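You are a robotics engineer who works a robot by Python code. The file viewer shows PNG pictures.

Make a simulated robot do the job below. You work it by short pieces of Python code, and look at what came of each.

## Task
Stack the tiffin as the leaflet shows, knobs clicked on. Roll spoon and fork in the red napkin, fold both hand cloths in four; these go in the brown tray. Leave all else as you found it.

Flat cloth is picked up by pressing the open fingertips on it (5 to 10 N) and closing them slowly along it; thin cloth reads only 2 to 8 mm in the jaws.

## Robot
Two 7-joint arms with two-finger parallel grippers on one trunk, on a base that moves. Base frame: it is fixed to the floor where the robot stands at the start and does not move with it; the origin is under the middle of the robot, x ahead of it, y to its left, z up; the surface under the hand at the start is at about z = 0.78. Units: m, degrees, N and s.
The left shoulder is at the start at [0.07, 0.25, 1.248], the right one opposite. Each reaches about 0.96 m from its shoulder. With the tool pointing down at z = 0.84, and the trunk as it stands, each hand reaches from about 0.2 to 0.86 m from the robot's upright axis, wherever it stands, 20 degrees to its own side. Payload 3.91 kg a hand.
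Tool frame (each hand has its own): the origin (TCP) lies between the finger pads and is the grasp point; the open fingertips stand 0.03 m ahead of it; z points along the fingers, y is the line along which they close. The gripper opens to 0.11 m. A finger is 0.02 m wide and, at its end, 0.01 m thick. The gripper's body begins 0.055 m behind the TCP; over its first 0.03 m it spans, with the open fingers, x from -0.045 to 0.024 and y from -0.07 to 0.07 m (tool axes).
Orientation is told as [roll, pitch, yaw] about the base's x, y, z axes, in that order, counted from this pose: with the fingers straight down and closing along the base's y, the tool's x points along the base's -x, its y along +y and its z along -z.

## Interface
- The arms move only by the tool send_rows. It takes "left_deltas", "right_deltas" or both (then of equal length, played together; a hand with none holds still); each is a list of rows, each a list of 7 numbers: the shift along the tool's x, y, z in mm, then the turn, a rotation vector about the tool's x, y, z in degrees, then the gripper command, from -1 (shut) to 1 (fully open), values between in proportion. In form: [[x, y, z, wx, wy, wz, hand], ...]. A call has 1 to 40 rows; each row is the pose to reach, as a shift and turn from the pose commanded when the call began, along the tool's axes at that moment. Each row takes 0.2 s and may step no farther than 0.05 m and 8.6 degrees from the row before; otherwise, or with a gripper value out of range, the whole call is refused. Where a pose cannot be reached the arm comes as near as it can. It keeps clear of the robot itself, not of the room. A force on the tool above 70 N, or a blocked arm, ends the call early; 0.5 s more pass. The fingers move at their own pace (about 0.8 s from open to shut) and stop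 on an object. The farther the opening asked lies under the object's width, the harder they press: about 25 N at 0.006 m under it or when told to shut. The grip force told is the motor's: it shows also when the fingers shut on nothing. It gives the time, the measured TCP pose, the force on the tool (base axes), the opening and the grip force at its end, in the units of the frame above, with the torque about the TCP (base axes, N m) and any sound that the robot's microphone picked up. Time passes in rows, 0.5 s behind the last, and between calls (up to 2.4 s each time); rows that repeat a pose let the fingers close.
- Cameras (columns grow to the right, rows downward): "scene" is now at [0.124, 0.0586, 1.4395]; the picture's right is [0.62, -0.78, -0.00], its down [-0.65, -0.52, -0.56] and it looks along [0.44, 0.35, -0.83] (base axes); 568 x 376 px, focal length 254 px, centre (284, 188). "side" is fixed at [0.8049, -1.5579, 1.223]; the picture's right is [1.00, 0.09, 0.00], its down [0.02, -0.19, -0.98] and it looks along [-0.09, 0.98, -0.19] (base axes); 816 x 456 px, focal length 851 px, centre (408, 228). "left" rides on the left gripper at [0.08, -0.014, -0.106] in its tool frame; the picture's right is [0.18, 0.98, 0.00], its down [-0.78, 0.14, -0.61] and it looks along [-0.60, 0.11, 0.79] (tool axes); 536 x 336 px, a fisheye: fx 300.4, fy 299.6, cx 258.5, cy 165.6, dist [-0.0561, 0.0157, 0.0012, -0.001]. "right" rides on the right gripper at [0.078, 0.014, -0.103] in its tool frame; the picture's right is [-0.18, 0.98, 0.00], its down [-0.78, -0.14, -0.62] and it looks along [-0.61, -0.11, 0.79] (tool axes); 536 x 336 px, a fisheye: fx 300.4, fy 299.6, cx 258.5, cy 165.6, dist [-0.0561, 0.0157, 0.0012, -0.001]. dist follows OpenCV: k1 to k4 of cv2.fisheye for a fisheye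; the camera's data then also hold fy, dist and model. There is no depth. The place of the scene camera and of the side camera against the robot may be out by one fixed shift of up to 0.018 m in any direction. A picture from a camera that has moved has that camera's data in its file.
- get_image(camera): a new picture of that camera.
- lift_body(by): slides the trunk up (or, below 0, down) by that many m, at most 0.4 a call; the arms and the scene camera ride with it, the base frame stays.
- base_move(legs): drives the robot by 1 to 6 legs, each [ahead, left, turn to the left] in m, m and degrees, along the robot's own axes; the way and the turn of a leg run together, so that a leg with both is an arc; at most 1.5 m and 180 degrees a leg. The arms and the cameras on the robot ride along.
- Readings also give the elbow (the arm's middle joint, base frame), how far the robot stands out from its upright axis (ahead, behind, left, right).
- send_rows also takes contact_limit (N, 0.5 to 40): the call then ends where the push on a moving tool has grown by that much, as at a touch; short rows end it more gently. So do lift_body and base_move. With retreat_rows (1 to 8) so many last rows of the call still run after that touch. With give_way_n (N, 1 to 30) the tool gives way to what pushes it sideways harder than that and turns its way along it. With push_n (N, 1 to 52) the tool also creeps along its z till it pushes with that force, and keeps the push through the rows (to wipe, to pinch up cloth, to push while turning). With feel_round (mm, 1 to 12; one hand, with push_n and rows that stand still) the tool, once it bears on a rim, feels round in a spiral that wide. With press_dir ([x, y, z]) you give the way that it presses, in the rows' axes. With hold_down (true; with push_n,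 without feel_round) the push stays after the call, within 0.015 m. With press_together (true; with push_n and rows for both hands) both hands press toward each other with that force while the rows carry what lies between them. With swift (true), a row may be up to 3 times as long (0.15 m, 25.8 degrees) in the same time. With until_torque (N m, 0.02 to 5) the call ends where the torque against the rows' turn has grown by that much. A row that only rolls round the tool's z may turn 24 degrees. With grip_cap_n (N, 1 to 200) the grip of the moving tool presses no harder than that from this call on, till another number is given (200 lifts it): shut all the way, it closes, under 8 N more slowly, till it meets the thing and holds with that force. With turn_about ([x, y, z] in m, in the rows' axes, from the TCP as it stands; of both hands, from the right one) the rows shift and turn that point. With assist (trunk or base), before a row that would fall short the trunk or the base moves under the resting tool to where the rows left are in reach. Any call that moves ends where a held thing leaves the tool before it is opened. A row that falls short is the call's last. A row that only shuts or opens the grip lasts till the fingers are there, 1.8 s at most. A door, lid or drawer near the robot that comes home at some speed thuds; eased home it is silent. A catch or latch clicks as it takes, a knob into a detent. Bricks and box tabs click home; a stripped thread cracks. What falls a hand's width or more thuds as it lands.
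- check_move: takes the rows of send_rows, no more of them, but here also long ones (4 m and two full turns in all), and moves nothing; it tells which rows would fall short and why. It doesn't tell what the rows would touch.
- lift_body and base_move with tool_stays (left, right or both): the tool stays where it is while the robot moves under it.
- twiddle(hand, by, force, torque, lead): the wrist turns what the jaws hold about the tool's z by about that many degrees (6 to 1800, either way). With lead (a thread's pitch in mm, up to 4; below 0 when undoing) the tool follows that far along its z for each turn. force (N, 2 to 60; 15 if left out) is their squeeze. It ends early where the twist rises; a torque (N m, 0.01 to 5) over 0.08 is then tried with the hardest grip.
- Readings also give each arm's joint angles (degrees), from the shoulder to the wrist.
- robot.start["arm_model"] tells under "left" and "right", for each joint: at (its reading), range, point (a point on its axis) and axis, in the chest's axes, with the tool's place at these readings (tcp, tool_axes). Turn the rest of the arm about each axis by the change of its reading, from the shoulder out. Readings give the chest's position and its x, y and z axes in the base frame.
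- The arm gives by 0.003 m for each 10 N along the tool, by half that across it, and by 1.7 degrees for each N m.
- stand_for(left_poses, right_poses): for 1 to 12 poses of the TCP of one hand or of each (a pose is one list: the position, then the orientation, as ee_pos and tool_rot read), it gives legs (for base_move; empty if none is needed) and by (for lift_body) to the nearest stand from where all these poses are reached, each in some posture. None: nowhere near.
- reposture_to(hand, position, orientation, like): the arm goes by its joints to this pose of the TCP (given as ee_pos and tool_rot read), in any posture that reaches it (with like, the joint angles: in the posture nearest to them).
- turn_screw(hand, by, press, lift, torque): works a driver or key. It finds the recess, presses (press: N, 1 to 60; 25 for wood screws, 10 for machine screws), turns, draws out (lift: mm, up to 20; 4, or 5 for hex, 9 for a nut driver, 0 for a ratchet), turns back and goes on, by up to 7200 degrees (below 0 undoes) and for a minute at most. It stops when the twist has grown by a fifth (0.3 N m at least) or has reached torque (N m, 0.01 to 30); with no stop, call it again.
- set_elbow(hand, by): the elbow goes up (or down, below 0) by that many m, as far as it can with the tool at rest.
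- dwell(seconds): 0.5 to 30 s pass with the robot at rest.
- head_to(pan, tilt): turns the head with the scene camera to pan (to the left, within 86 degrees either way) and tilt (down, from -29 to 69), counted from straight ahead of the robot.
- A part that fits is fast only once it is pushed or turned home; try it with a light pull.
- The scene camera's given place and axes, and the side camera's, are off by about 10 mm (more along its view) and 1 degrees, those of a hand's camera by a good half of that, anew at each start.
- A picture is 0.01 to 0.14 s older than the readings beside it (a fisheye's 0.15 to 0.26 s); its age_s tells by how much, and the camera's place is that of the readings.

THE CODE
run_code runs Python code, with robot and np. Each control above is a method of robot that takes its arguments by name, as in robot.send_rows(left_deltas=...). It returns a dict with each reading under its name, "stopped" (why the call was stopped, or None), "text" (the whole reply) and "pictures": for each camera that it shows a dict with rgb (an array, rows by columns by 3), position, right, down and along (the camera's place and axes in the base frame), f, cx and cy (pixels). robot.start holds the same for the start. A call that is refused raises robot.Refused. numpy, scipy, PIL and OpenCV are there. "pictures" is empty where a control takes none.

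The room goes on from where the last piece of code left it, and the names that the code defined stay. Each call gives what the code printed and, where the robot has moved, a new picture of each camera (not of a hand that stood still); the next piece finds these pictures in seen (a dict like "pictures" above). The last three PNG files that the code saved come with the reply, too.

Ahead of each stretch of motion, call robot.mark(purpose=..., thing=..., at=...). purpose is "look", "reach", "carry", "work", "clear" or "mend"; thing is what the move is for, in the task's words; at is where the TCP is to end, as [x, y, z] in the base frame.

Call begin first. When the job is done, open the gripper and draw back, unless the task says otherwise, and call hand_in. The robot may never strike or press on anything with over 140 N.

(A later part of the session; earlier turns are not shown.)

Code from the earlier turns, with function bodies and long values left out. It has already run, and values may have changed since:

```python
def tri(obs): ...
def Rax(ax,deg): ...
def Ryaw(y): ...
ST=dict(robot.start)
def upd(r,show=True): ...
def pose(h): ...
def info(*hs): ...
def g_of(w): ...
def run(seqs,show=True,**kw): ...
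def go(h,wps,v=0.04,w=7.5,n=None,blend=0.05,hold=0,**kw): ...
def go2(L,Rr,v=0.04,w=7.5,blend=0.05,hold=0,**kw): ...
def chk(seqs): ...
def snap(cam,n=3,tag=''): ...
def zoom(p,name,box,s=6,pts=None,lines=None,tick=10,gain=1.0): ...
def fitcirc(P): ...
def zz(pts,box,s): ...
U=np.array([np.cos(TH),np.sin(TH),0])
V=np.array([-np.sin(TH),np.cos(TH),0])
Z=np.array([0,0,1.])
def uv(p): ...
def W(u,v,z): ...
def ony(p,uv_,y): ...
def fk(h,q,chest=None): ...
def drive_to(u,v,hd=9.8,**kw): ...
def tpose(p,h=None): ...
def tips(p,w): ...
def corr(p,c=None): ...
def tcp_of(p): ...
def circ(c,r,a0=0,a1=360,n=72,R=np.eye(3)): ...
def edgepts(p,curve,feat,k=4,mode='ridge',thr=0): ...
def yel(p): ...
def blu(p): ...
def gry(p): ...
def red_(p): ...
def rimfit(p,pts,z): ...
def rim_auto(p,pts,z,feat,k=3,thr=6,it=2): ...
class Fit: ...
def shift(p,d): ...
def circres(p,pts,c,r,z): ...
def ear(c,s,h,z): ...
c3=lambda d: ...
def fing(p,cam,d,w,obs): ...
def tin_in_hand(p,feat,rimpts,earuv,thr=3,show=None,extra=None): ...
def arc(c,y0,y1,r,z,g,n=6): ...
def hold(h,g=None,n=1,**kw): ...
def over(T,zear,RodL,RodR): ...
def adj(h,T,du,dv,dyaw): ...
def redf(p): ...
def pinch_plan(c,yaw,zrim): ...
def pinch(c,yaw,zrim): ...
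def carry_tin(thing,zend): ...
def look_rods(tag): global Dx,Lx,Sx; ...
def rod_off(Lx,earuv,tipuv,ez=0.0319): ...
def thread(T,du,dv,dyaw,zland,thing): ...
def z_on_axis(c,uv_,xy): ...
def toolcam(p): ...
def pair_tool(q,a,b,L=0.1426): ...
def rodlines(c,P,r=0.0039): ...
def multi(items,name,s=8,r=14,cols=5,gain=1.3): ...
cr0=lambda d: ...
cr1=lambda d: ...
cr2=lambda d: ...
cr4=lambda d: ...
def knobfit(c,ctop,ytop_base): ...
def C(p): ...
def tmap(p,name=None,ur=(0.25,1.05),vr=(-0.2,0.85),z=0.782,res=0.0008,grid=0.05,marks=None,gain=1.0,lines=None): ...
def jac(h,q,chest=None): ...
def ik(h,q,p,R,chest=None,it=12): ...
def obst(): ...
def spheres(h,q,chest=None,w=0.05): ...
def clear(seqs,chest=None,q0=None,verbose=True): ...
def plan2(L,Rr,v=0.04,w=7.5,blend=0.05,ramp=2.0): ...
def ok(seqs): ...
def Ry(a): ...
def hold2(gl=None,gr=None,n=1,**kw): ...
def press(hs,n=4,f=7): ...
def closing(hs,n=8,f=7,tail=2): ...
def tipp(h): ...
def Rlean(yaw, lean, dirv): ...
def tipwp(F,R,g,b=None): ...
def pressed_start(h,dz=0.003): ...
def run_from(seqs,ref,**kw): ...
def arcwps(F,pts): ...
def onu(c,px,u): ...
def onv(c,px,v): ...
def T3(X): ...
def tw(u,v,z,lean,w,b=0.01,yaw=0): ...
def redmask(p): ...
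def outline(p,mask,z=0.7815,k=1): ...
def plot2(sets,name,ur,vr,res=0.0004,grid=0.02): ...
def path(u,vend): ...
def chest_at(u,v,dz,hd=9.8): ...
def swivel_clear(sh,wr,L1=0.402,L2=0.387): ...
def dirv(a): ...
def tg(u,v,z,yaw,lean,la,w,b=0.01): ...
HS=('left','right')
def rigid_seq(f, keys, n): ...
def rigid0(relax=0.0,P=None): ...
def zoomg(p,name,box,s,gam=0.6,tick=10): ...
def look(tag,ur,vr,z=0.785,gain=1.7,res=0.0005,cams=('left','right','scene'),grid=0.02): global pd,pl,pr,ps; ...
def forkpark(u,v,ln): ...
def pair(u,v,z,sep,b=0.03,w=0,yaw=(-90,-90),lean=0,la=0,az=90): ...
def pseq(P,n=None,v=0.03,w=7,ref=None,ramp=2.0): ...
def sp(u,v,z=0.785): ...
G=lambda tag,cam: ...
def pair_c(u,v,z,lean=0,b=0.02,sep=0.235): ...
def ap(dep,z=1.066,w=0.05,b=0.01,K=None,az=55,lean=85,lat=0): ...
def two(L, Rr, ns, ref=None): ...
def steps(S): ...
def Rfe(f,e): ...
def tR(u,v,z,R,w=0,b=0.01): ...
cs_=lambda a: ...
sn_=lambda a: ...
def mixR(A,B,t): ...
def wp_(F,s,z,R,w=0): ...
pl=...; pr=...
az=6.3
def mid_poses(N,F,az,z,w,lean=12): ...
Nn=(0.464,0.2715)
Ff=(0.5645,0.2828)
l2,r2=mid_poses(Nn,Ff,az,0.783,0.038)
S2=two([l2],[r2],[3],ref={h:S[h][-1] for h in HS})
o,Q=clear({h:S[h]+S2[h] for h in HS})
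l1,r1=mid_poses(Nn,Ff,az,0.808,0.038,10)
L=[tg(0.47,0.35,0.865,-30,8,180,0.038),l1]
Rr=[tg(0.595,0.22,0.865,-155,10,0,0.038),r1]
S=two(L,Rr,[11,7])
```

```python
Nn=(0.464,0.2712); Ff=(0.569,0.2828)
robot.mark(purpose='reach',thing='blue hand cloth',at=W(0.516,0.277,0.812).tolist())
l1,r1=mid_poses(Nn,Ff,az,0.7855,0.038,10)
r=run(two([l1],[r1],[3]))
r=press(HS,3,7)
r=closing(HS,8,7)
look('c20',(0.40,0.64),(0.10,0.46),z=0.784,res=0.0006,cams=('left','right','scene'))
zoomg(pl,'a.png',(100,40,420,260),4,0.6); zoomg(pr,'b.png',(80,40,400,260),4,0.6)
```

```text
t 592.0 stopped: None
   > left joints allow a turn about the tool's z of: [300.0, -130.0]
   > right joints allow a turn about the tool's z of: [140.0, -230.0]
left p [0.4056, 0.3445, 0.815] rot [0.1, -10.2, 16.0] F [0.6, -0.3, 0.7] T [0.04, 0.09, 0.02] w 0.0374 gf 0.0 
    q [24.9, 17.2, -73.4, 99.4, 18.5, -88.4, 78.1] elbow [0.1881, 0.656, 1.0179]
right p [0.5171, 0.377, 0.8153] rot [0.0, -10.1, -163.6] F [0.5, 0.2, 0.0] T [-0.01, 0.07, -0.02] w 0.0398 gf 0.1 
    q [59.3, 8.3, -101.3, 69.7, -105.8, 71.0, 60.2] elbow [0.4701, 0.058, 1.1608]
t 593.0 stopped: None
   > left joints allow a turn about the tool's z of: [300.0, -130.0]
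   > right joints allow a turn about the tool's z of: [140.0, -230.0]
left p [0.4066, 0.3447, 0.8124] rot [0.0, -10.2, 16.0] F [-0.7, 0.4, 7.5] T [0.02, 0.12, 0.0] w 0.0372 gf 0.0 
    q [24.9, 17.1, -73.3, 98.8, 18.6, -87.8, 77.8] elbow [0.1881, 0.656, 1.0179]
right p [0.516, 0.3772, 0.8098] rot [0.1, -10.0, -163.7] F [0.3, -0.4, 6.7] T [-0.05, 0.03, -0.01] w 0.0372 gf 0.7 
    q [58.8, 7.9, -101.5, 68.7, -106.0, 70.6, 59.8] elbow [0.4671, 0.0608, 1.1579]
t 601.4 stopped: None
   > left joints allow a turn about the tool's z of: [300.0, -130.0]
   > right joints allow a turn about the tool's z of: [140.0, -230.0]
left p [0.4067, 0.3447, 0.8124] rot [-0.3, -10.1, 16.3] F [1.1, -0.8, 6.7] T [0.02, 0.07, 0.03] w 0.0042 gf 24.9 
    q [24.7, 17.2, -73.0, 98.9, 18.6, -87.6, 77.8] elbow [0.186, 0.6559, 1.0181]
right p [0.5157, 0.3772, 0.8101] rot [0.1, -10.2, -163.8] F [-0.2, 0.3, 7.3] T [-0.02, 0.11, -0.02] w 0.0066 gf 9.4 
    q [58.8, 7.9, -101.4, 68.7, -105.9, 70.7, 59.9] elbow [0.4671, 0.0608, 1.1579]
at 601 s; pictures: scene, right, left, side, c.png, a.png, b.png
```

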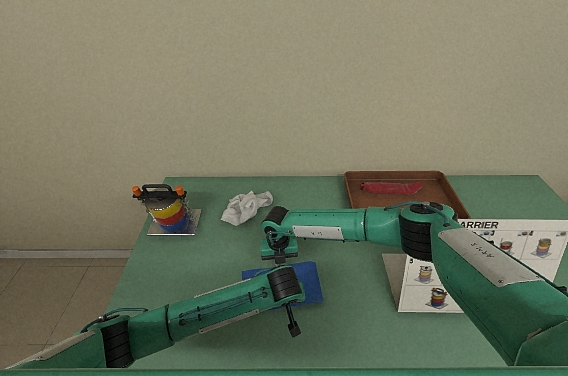

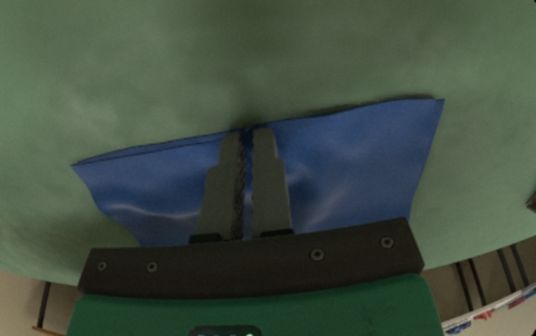

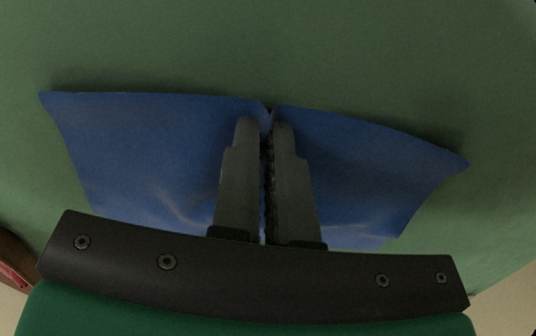

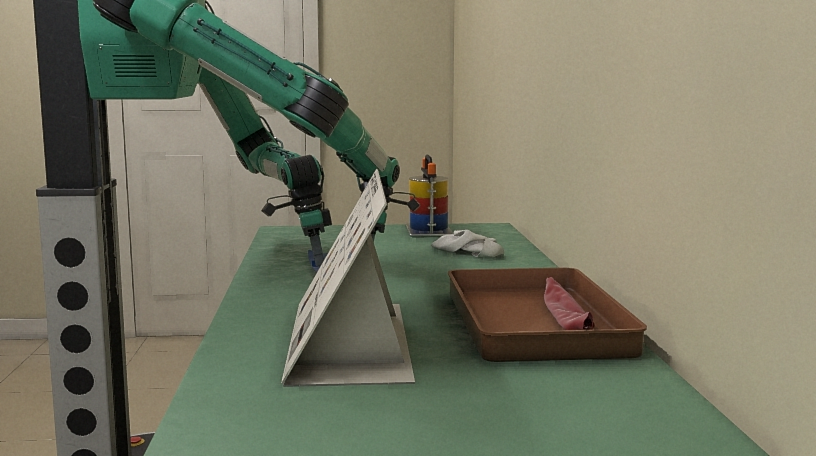

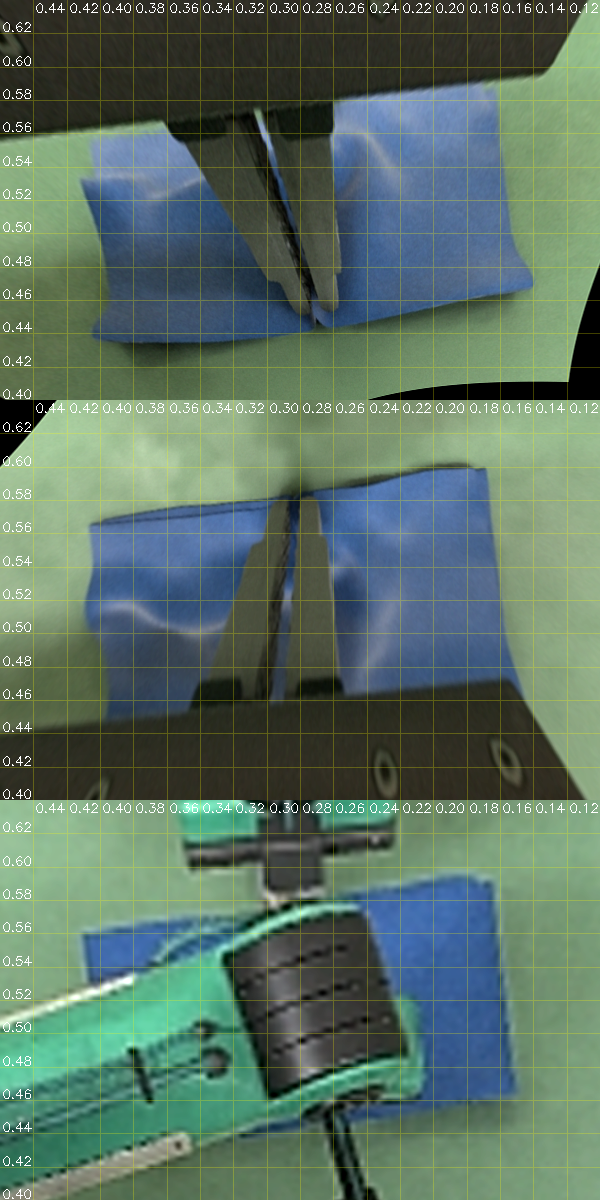

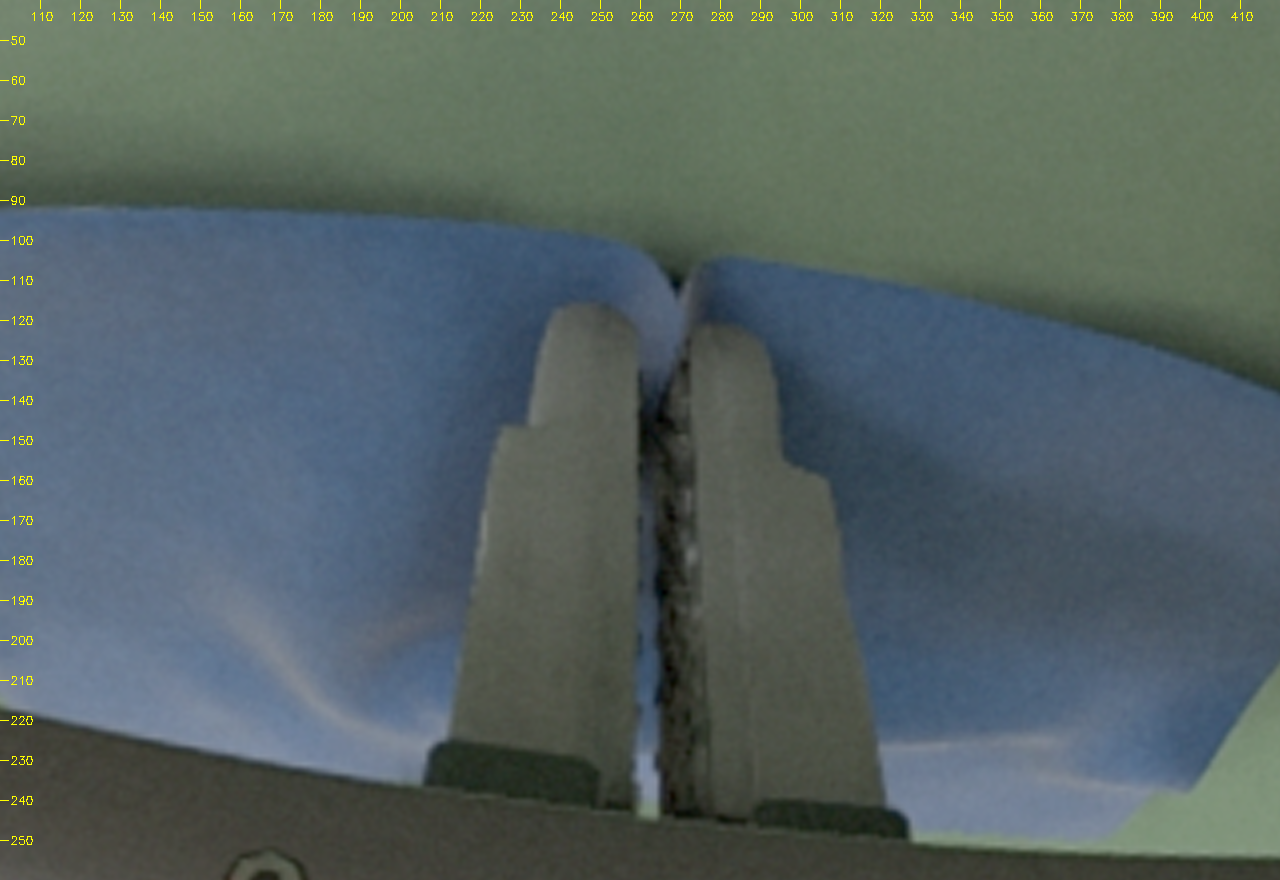

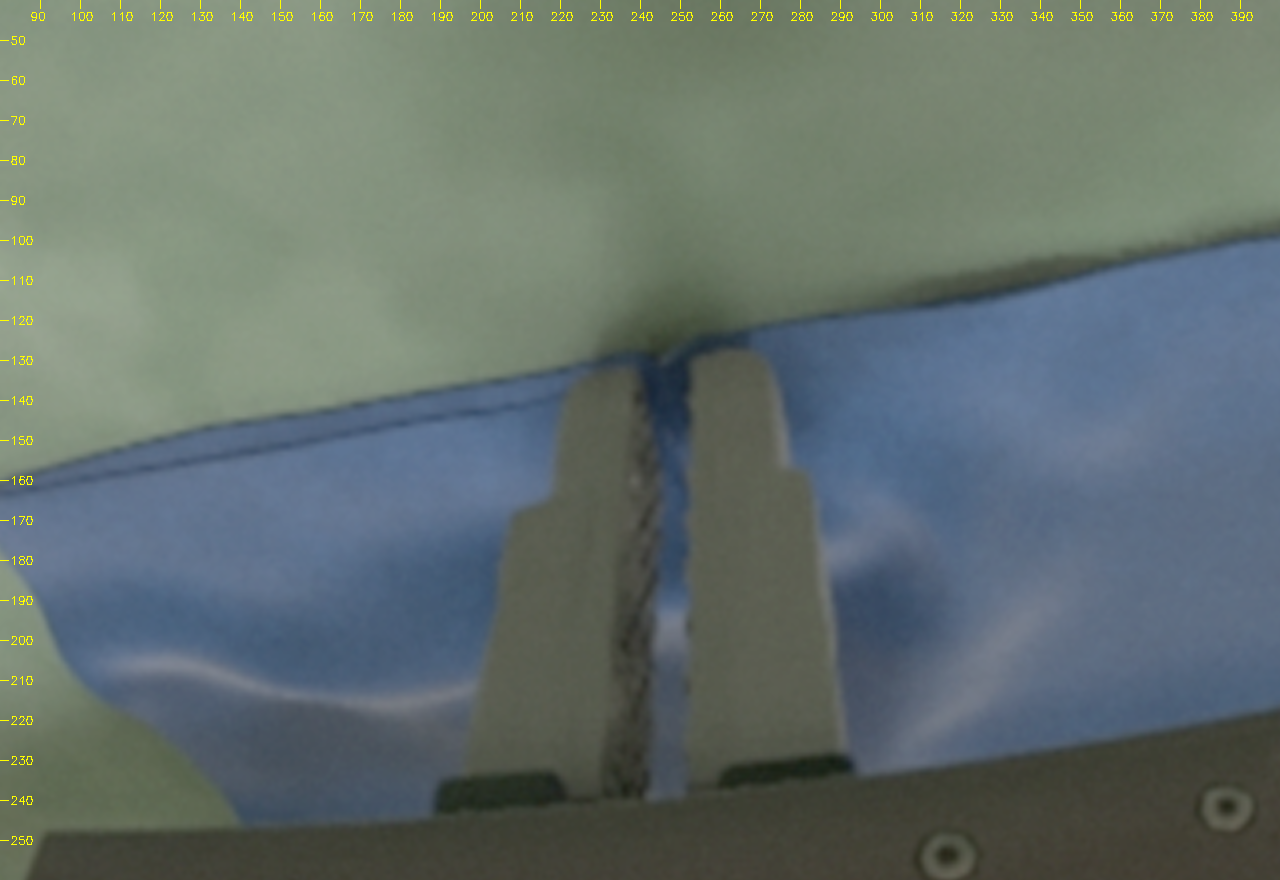

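```python
robot.mark(purpose='work',thing='blue hand cloth',at=W(0.516,0.277,0.96).tolist())
ref={h:pressed_start(h,0.002) for h in HS}
f,M,az0=rigid0(0.0,{h:ref[h][:2] for h in HS}); m=T3(M); print(m,az0)
S=rigid_seq(f,[(m[0],m[1],m[2],az0,0),(m[0],m[1],0.93,az0,0)],9)
r=run_from(S,ref)
ps=snap('scene',2,'c21'); pr=snap('right',2,'c21'); pd=snap('side',2,'c21'); pl=snap('left',2,'c21')
zoomg(pl,'a.png',(100,0,420,260),4,0.6); zoomg(pr,'b.png',(80,0,400,260),4,0.6); zoomg(pd,'c.png',(280,150,400,280),7,0.7)
```

```text
[0.5159 0.2771 0.7797] 6.897078594856041
t 604.2 stopped: None
   > left joints allow a turn about the tool's z of: [310.0, -130.0]
   > right joints allow a turn about the tool's z of: [120.0, -240.0]
left p [0.4071, 0.3446, 0.9589] rot [-0.1, -10.1, 16.3] F [0.5, -0.3, 0.4] T [0.04, 0.07, 0.02] w 0.0042 gf 25.6 
    q [30.4, 16.1, -67.0, 116.0, 25.7, -108.6, 79.9] elbow [0.2231, 0.656, 1.0349]
right p [0.5159, 0.3768, 0.9574] rot [0.1, -10.3, -163.8] F [0.3, 0.2, -0.4] T [0.0, 0.06, -0.02] w 0.002 gf 25.4 
    q [69.5, 13.7, -96.1, 86.8, -100.1, 82.1, 68.5] elbow [0.5022, 0.0271, 1.2279]
at 606 s; pictures: scene, right, left, side, a.png, b.png, c.png
```

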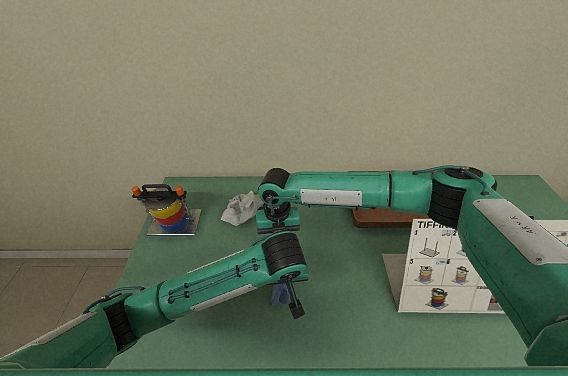

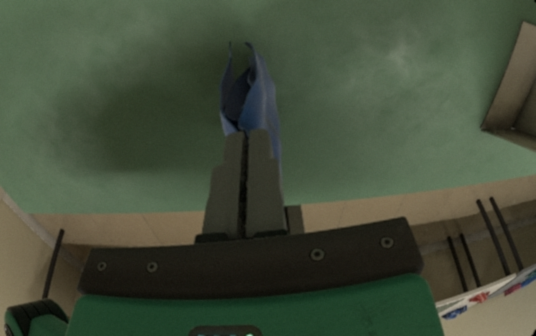

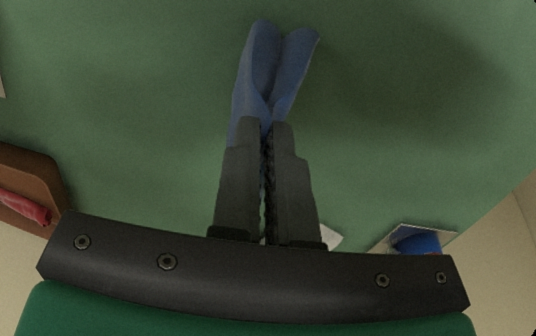

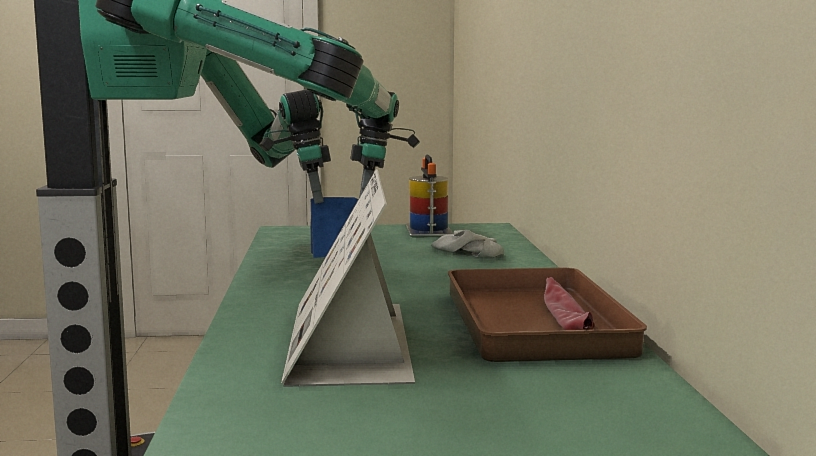

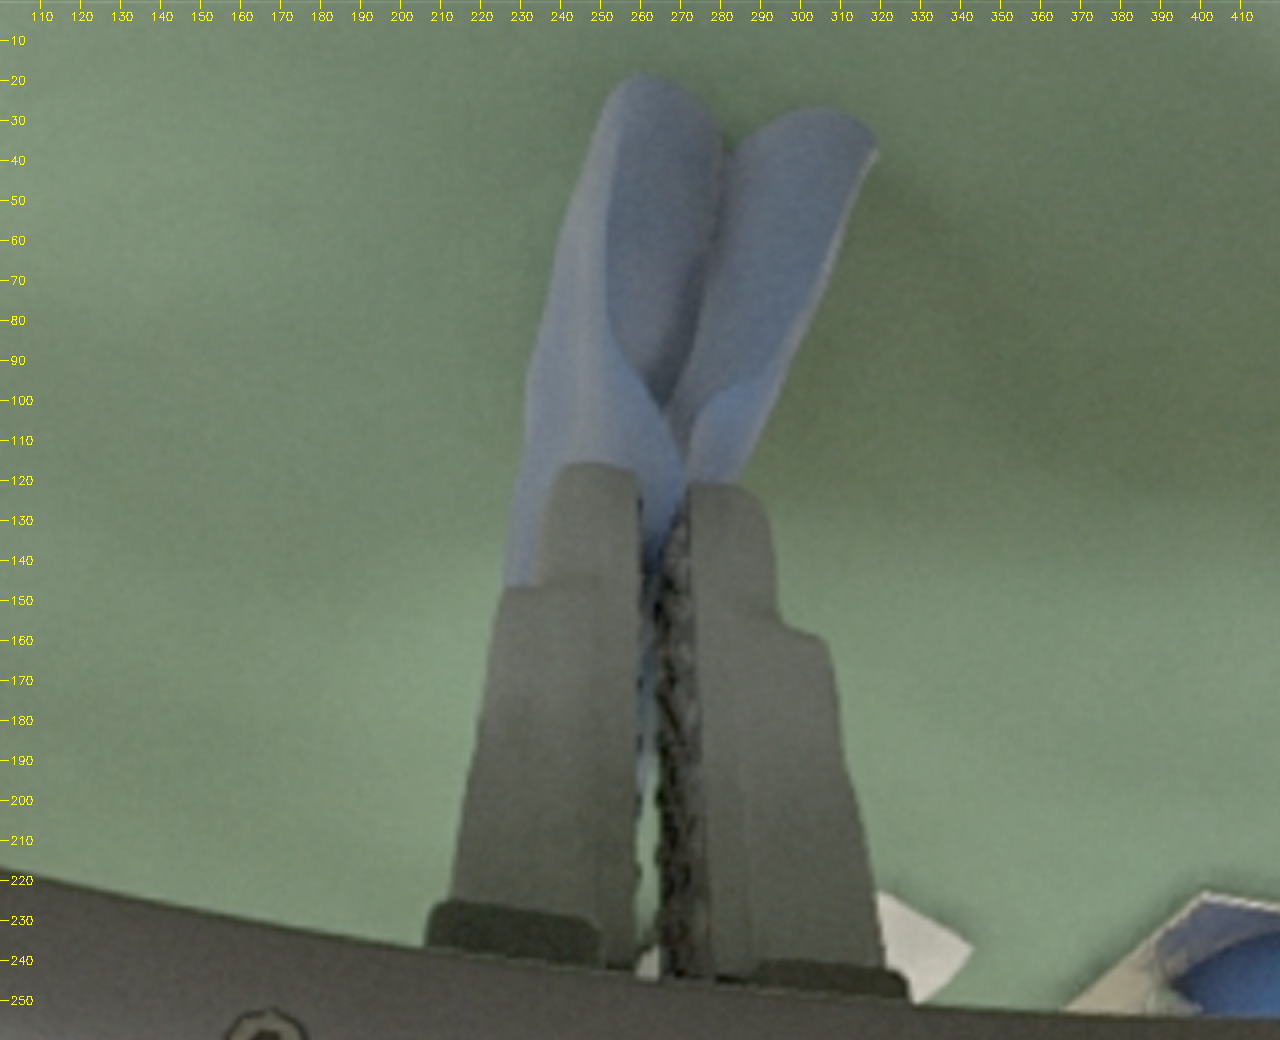

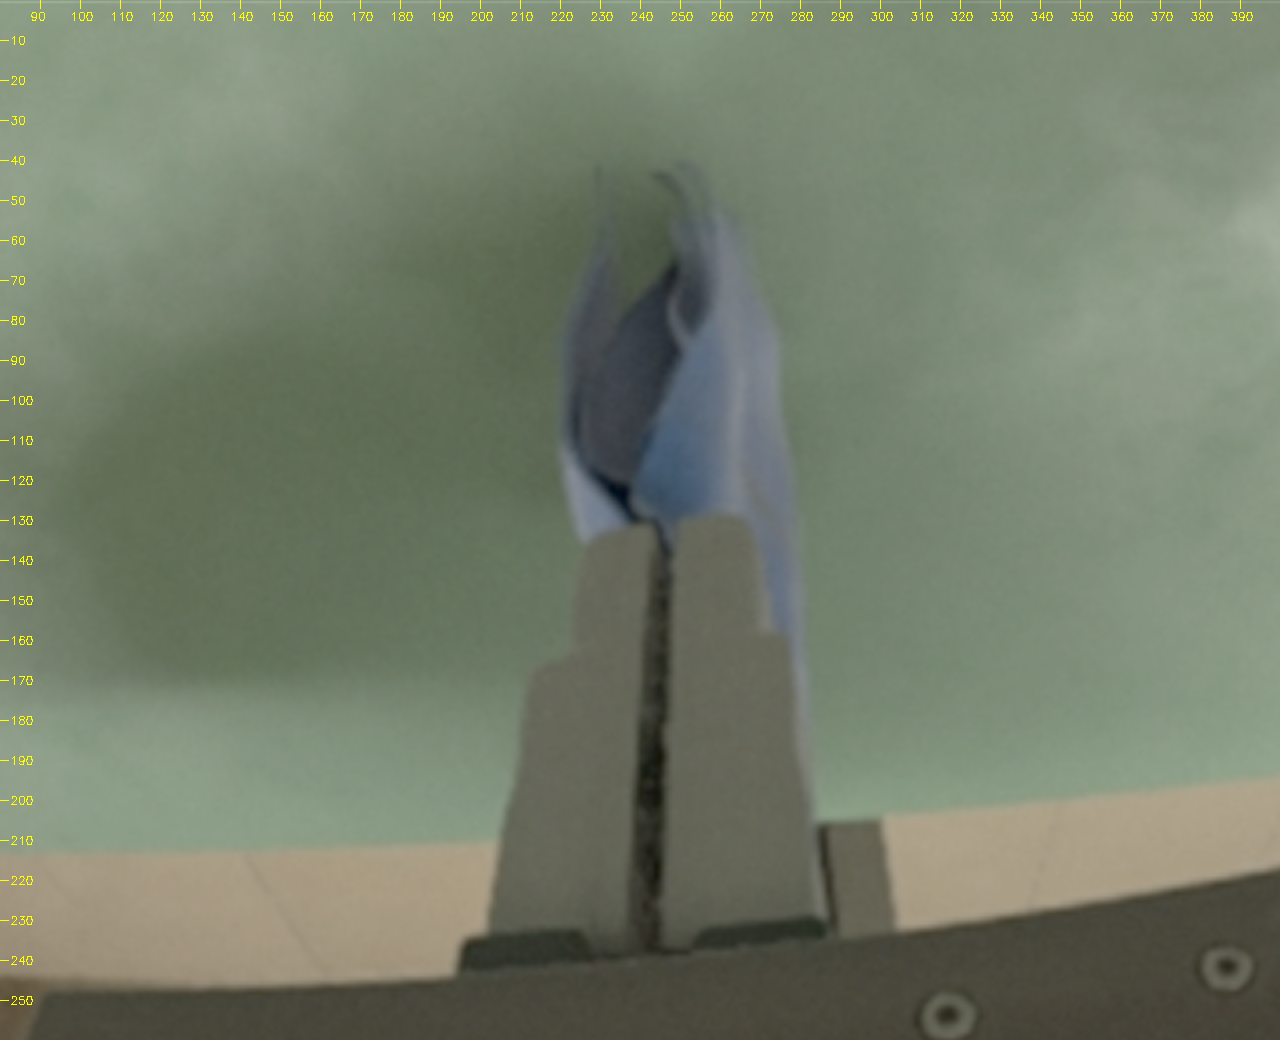

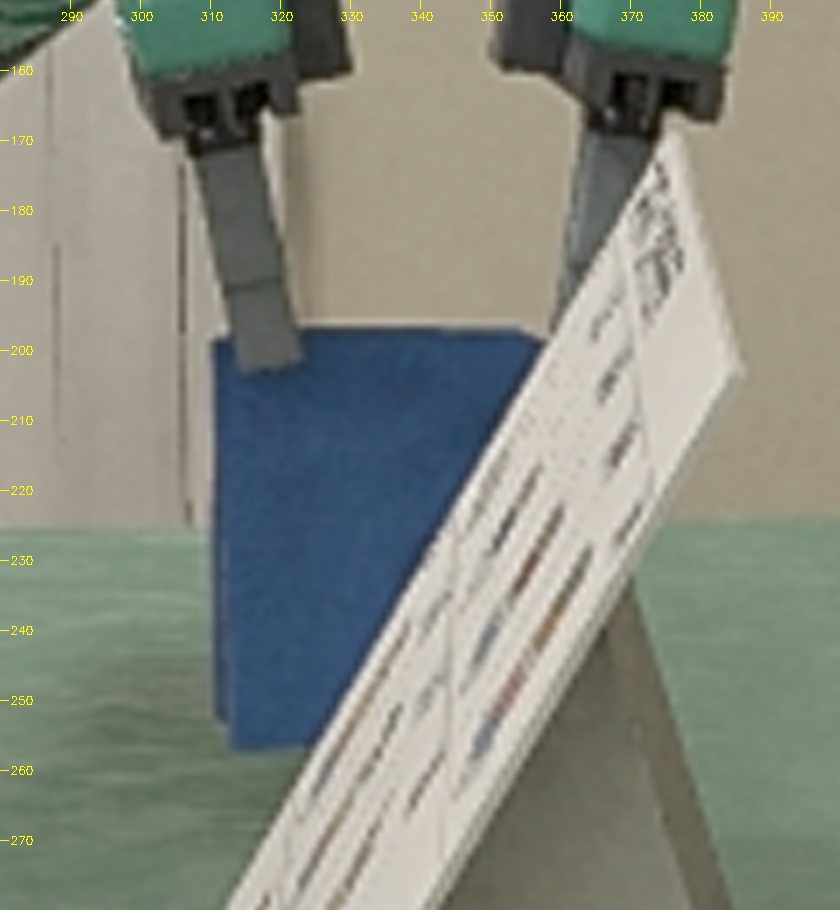

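```python
robot.mark(purpose='carry',thing='blue hand cloth',at=W(0.60,0.264,1.01).tolist())
f,M,az0=rigid0(0.0); m=T3(M)
S=rigid_seq(f,[(m[0],m[1],m[2],az0,0),(0.555,0.27,0.95,-42,0),(0.60,0.264,0.98,-90,0)],18); steps(S)
o,Q=clear(S); okk=ok(S)
# the way into the tray from the tray stand
ch2=chest_at(0.25,-0.18,0.22)
for vc in (-0.275,-0.095):
    K=[(0.789,-0.18,1.08,-90,0),(0.74,vc,0.99,-90,0),(0.73,vc,0.935,-90,0),(0.78,vc,0.905,-90,0),(0.84,vc,0.85,-90,0),(0.885,vc,0.795,-90,0)]
    o,Q2=clear(rigid_seq(f,K,25),ch2,Q)
```

```text
left n 18 max step 0.012 6.8
right n 18 max step 0.008 6.8
[0.103, 0.103, 0.103, 0.103, 0.103, 0.103, 0.103, 0.103, 0.103, 0.103, 0.103, 0.103, 0.103, 0.103, 0.103, 0.103, 0.103, 0.103]
clear {'arms': (0.035, 0, (19, 19))} ik err 0.0002 {'left': array([ 56.,  28., -71., 100.,  65., -87., -24.]), 'right': array([  66.,   30.,  -85.,  101., -108.,   77.,  161.])}
clear {'arms': (0.035, 0, (19, 19))} ik err 0.0002 {'left': array([ 56.,  28., -71., 100.,  65., -87., -24.]), 'right': array([  66.,   30.,  -85.,  101., -108.,   77.,  161.])}
every row is in reach
clear {('left', 'leaflet'): (0.072, 11, 20), ('left', 'tray'): (0.071, 24, 22), ('left', 'table'): (0.091, 24), ('right', 'leaflet'): (0.072, 11, 22), ('right', 'tray'): (0.058, 24, 20), ('right', 'table'): (0.089, 24), 'arms': (0.035, 0, (19, 19))} ik err 0.0002 {'left': array([ 50., -16., -73.,   7.,  67., -52., -69.]), 'right': array([  50.,   15.,  -87.,   43., -102.,   52.,  117.])}
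clear {('left', 'leaflet'): (0.08, 11, 20), ('left', 'tray'): (0.03, 24, 24), ('left', 'table'): (0.091, 24), ('right', 'leaflet'): (0.072, 11, 22), ('right', 'tray'): (0.07, 24, 20), ('right', 'table'): (0.089, 24), 'arms': (0.035, 0, (19, 19))} ik err 0.0002 {'left': array([ 46.,  14., -74.,  43.,  67., -57., -65.]), 'right': array([  50.,  -12.,  -85.,   14., -103.,   51.,  115.])}
at 606 s; pictures: scene, side
```

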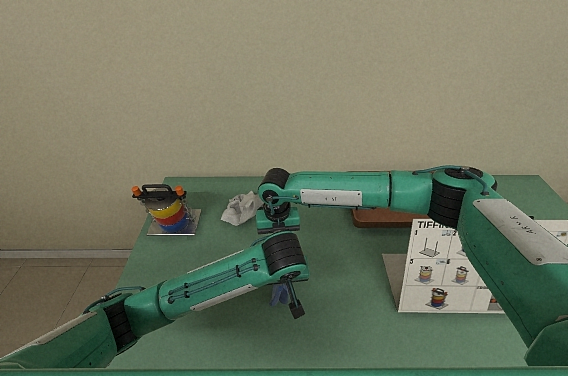

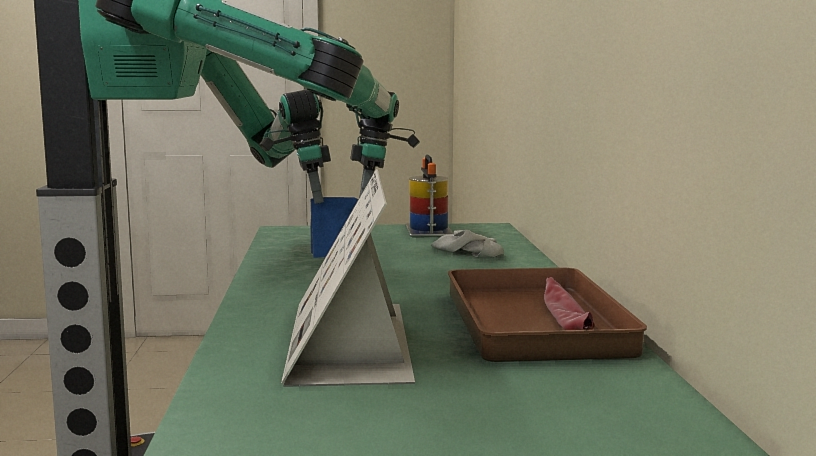

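```python
r=run(S)
if not r['stopped'] and min(ST['left_grip_width'],ST['right_grip_width'])>0.001:
    robot.mark(purpose='carry',thing='blue hand cloth',at=W(0.79,-0.275,1.11).tolist())
    upd(robot.lift_body(by=0.10))
    r=drive_to(0.255,-0.275); info()
    print(T3(tipp('left')),T3(tipp('right')))
    look('c22',(0.68,1.04),(-0.44,0.04),z=0.785,res=0.0008,cams=('scene','left','right'),grid=0.04)
    zoomg(pd,'a.png',(400,60,680,380),3,0.8); zoomg(ps,'b.png',(200,170,380,300),6,0.7)
```

```text
t 609.7 stopped: None
   > left joints allow a turn about the tool's z of: [150.0, -220.0]
   > right joints allow a turn about the tool's z of: [10.0, -330.0]
left p [0.5376, 0.4178, 1.0102] rot [0.0, -10.0, -80.6] F [0.7, -0.1, 0.1] T [0.03, 0.07, 0.03] w 0.004 gf 25.2 
    q [55.7, 27.5, -71.3, 100.8, 64.5, -87.2, -24.0] elbow [0.3089, 0.747, 1.168]
right p [0.5557, 0.3063, 1.0088] rot [0.0, -10.3, 99.6] F [0.3, 0.1, 0.0] T [0.01, 0.04, 0.03] w 0.0018 gf 25.0 
    q [66.2, 30.5, -85.2, 101.6, -108.4, 77.0, 160.8] elbow [0.4799, -0.09, 1.2261]
t 611.6 stopped: None
t 614.9 stopped: None
robot uv [ 0.2583 -0.2772  0.    ] 10.1 stands out [0.6, 0.29, 0.49, 0.51]
left p [0.8236, -0.0808, 1.1104] rot [0.0, -9.9, -80.6] F [0.6, -0.5, 0.3] T [0.07, 0.06, 0.03] w 0.004 gf 25.4 
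    q [56.1, 27.8, -71.7, 101.2, 64.7, -86.9, -23.6] elbow [0.596, 0.2521, 1.27]
right p [0.8416, -0.1919, 1.1088] rot [0.0, -10.4, 99.6] F [0.7, 0.0, 0.1] T [0.01, 0.09, 0.03] w 0.0018 gf 24.8 
    q [66.5, 30.5, -85.6, 101.8, -108.2, 76.8, 161.1] elbow [0.7659, -0.5861, 1.3269]
[ 0.7978 -0.225   1.0808] [ 0.7967 -0.3269  1.0793]
at 616 s; pictures: scene, right, left, side, c.png, a.png, b.png
```

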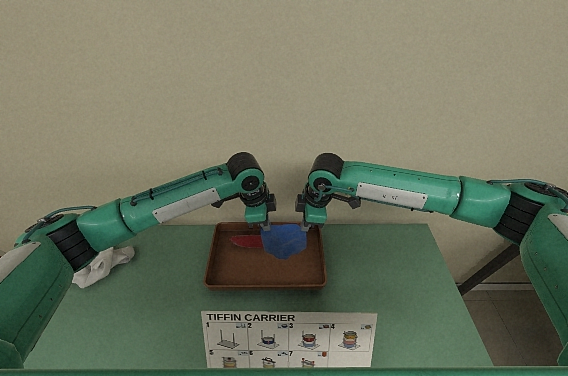

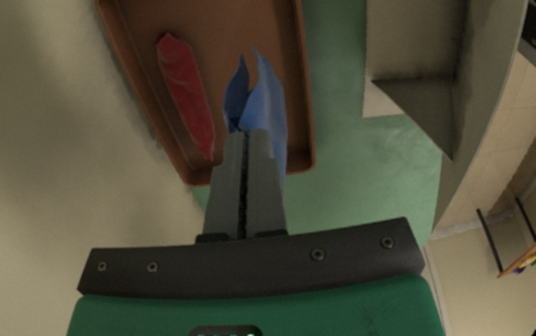

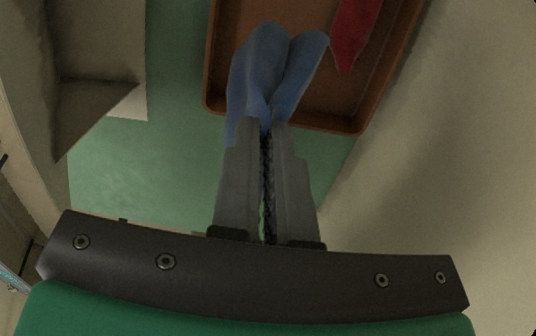

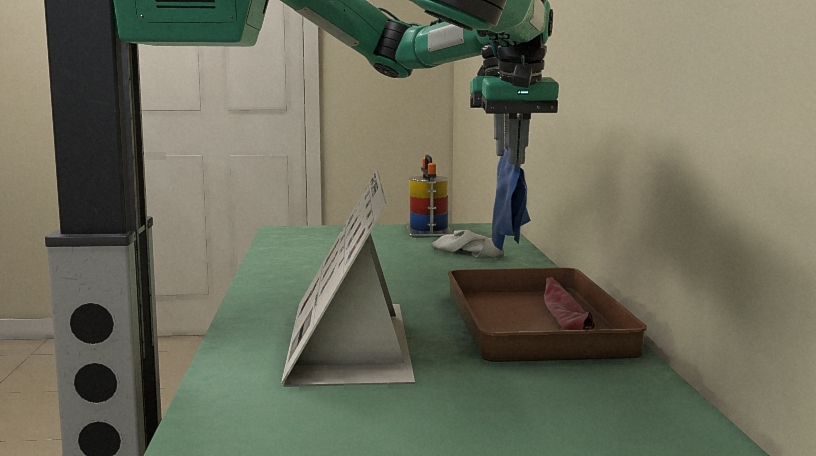

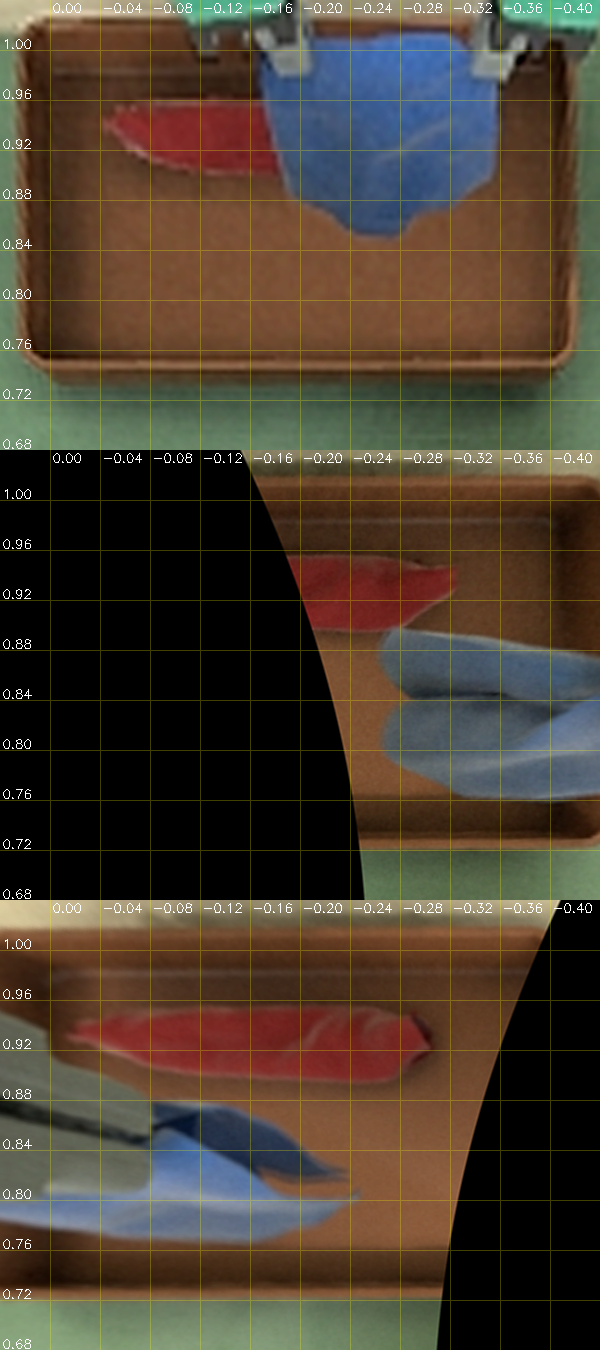

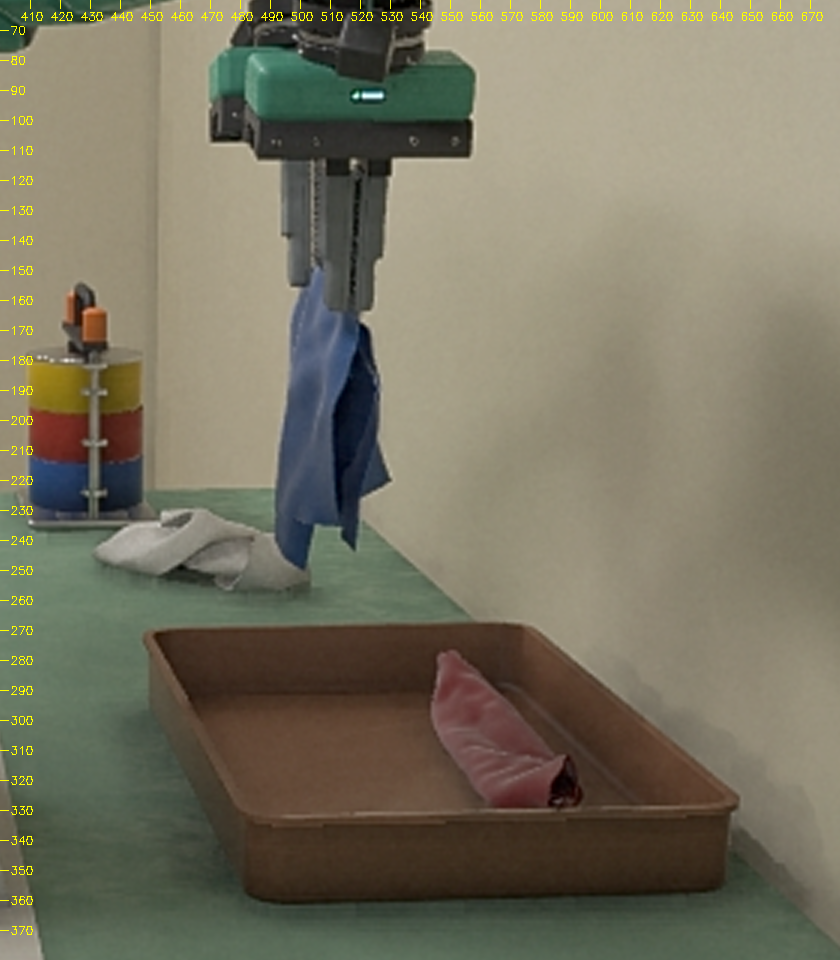

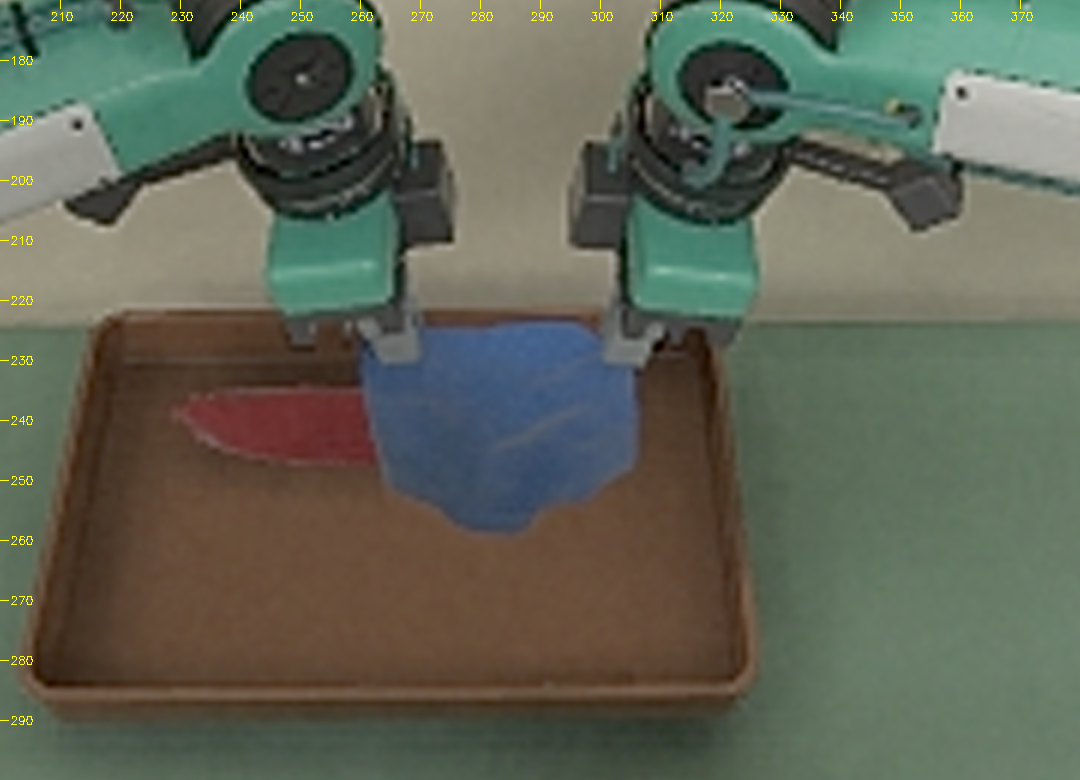

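```python
pd=snap('side',6,'c22'); pr=snap('right',4,'c22'); ps=snap('scene',6,'c22')
zoomg(pd,'a.png',(480,135,545,260),9,0.55,tick=5); zoomg(pr,'b.png',(200,30,310,190),7,0.55); zoomg(ps,'c.png',(250,215,320,270),14,0.6,tick=5)
```

```text
at 616 s; pictures: a.png, b.png, c.png
```

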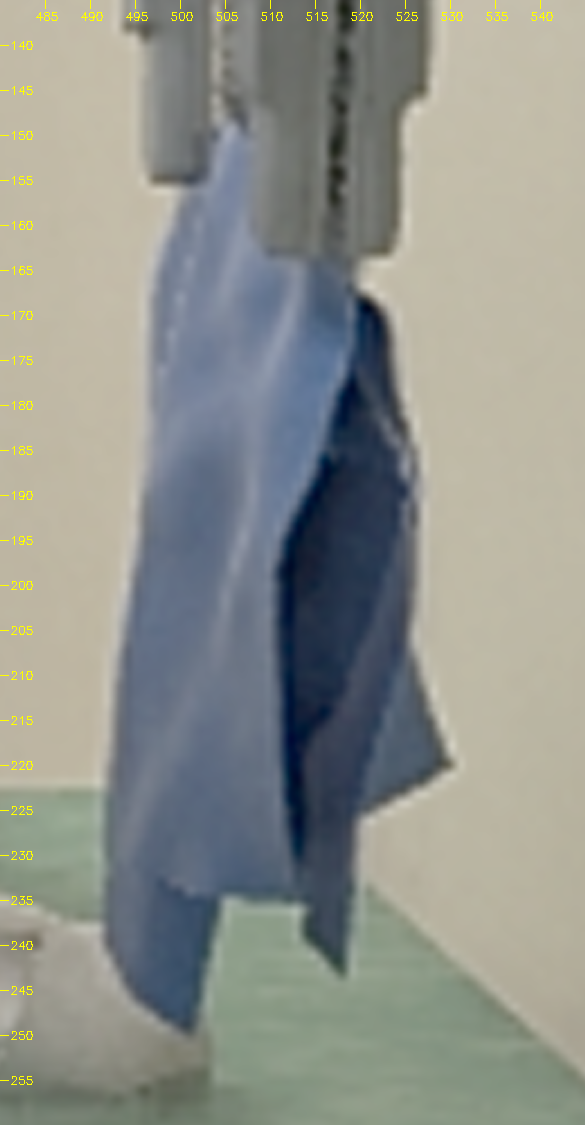

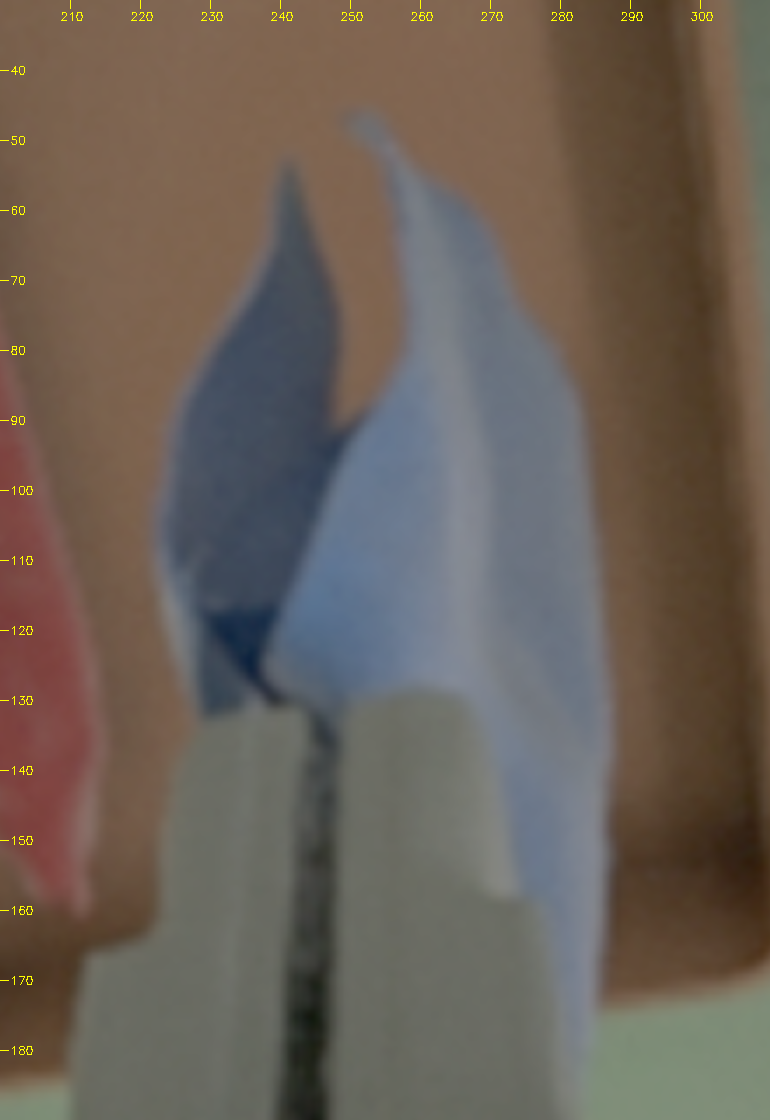

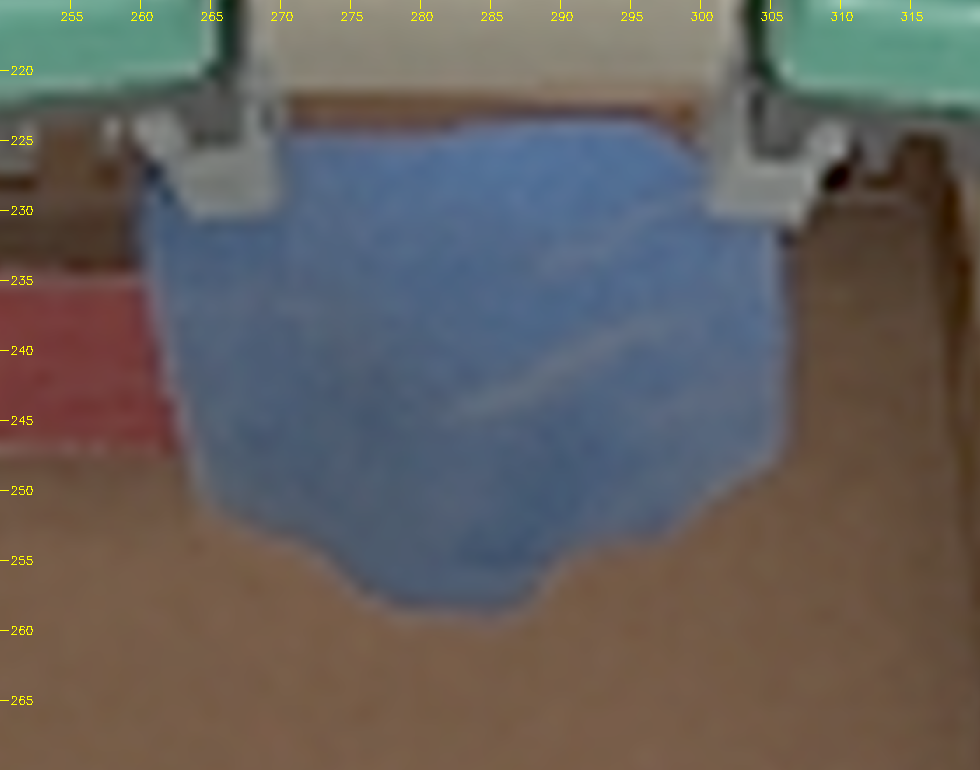

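```python
cd,cr,cs=C(pd),C(pr),C(ps)
for nm,obs in [('inner1',[(cd,(501,250)),(cr,(250,46))]),('inner2',[(cd,(518,243)),(cr,(241.5,53))]),('outer',[(cd,(513,235)),(cs,(305,248))])]:
    X,res=tri(obs); print(nm,T3(X),res)
PL=tipp('left'); PR=tipp('right'); RRc=pose('right')[1]
def swing(th,dep=0,inw=0,w=0,rot=1.0):
    Rm=Rax(U,th); R=Rax(U,th*rot)@RRc; F=PL+Rm@(PR-PL+V*inw-Z*dep)
    return tipwp(F,R,g_of(w),0.01)
print(T3(swing(24)[0]+0.03*swing(24)[1][:,2]))
robot.mark(purpose='mend',thing='blue hand cloth',at=swing(24)[0].tolist())
S=two(None,[swing(24)],[6]); steps(S)
if ok(S):
    r=run(S)
    pd=snap('side',4,'c23'); pr=snap('right',3,'c23'); ps=snap('scene',4,'c23')
    zoomg(pd,'a.png',(475,135,550,280),7,0.55,tick=5); zoomg(pr,'b.png',(180,10,330,190),6,0.55); zoomg(ps,'c.png',(245,215,325,275),12,0.6,tick=5)
```

```text
inner1 [ 0.7861 -0.3169  0.9345] [array([5.8, 0.2]), array([ 9.9, -0. ])]
inner2 [ 0.8039 -0.3185  0.9465] [array([-0.1,  0. ]), array([-0.1, -0. ])]
outer [ 0.7936 -0.3351  0.9639] [array([ 0.9, -0.5]), array([-0. ,  0.5])]
[ 0.7967 -0.3175  1.038 ]
right n 6 max step 0.012 6.0
clear {'arms': (0.035, 0, (19, 19))} ik err 0.0001 {'right': array([  54.,   37.,  -79.,   99., -100.,   54.,  143.])}
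every row is in reach
t 617.9 stopped: None
   > right joints allow a turn about the tool's z of: [30.0, -310.0]
right p [0.8421, -0.1922, 1.0625] rot [-0.2, -34.6, 99.7] F [0.3, 1.1, 1.0] T [0.01, 0.05, 0.05] w 0.0018 gf 25.0 
    q [53.6, 37.6, -78.5, 99.1, -100.2, 53.7, 143.1] elbow [0.7151, -0.638, 1.275]
at 619 s; pictures: scene, right, side, a.png, b.png, c.png
```

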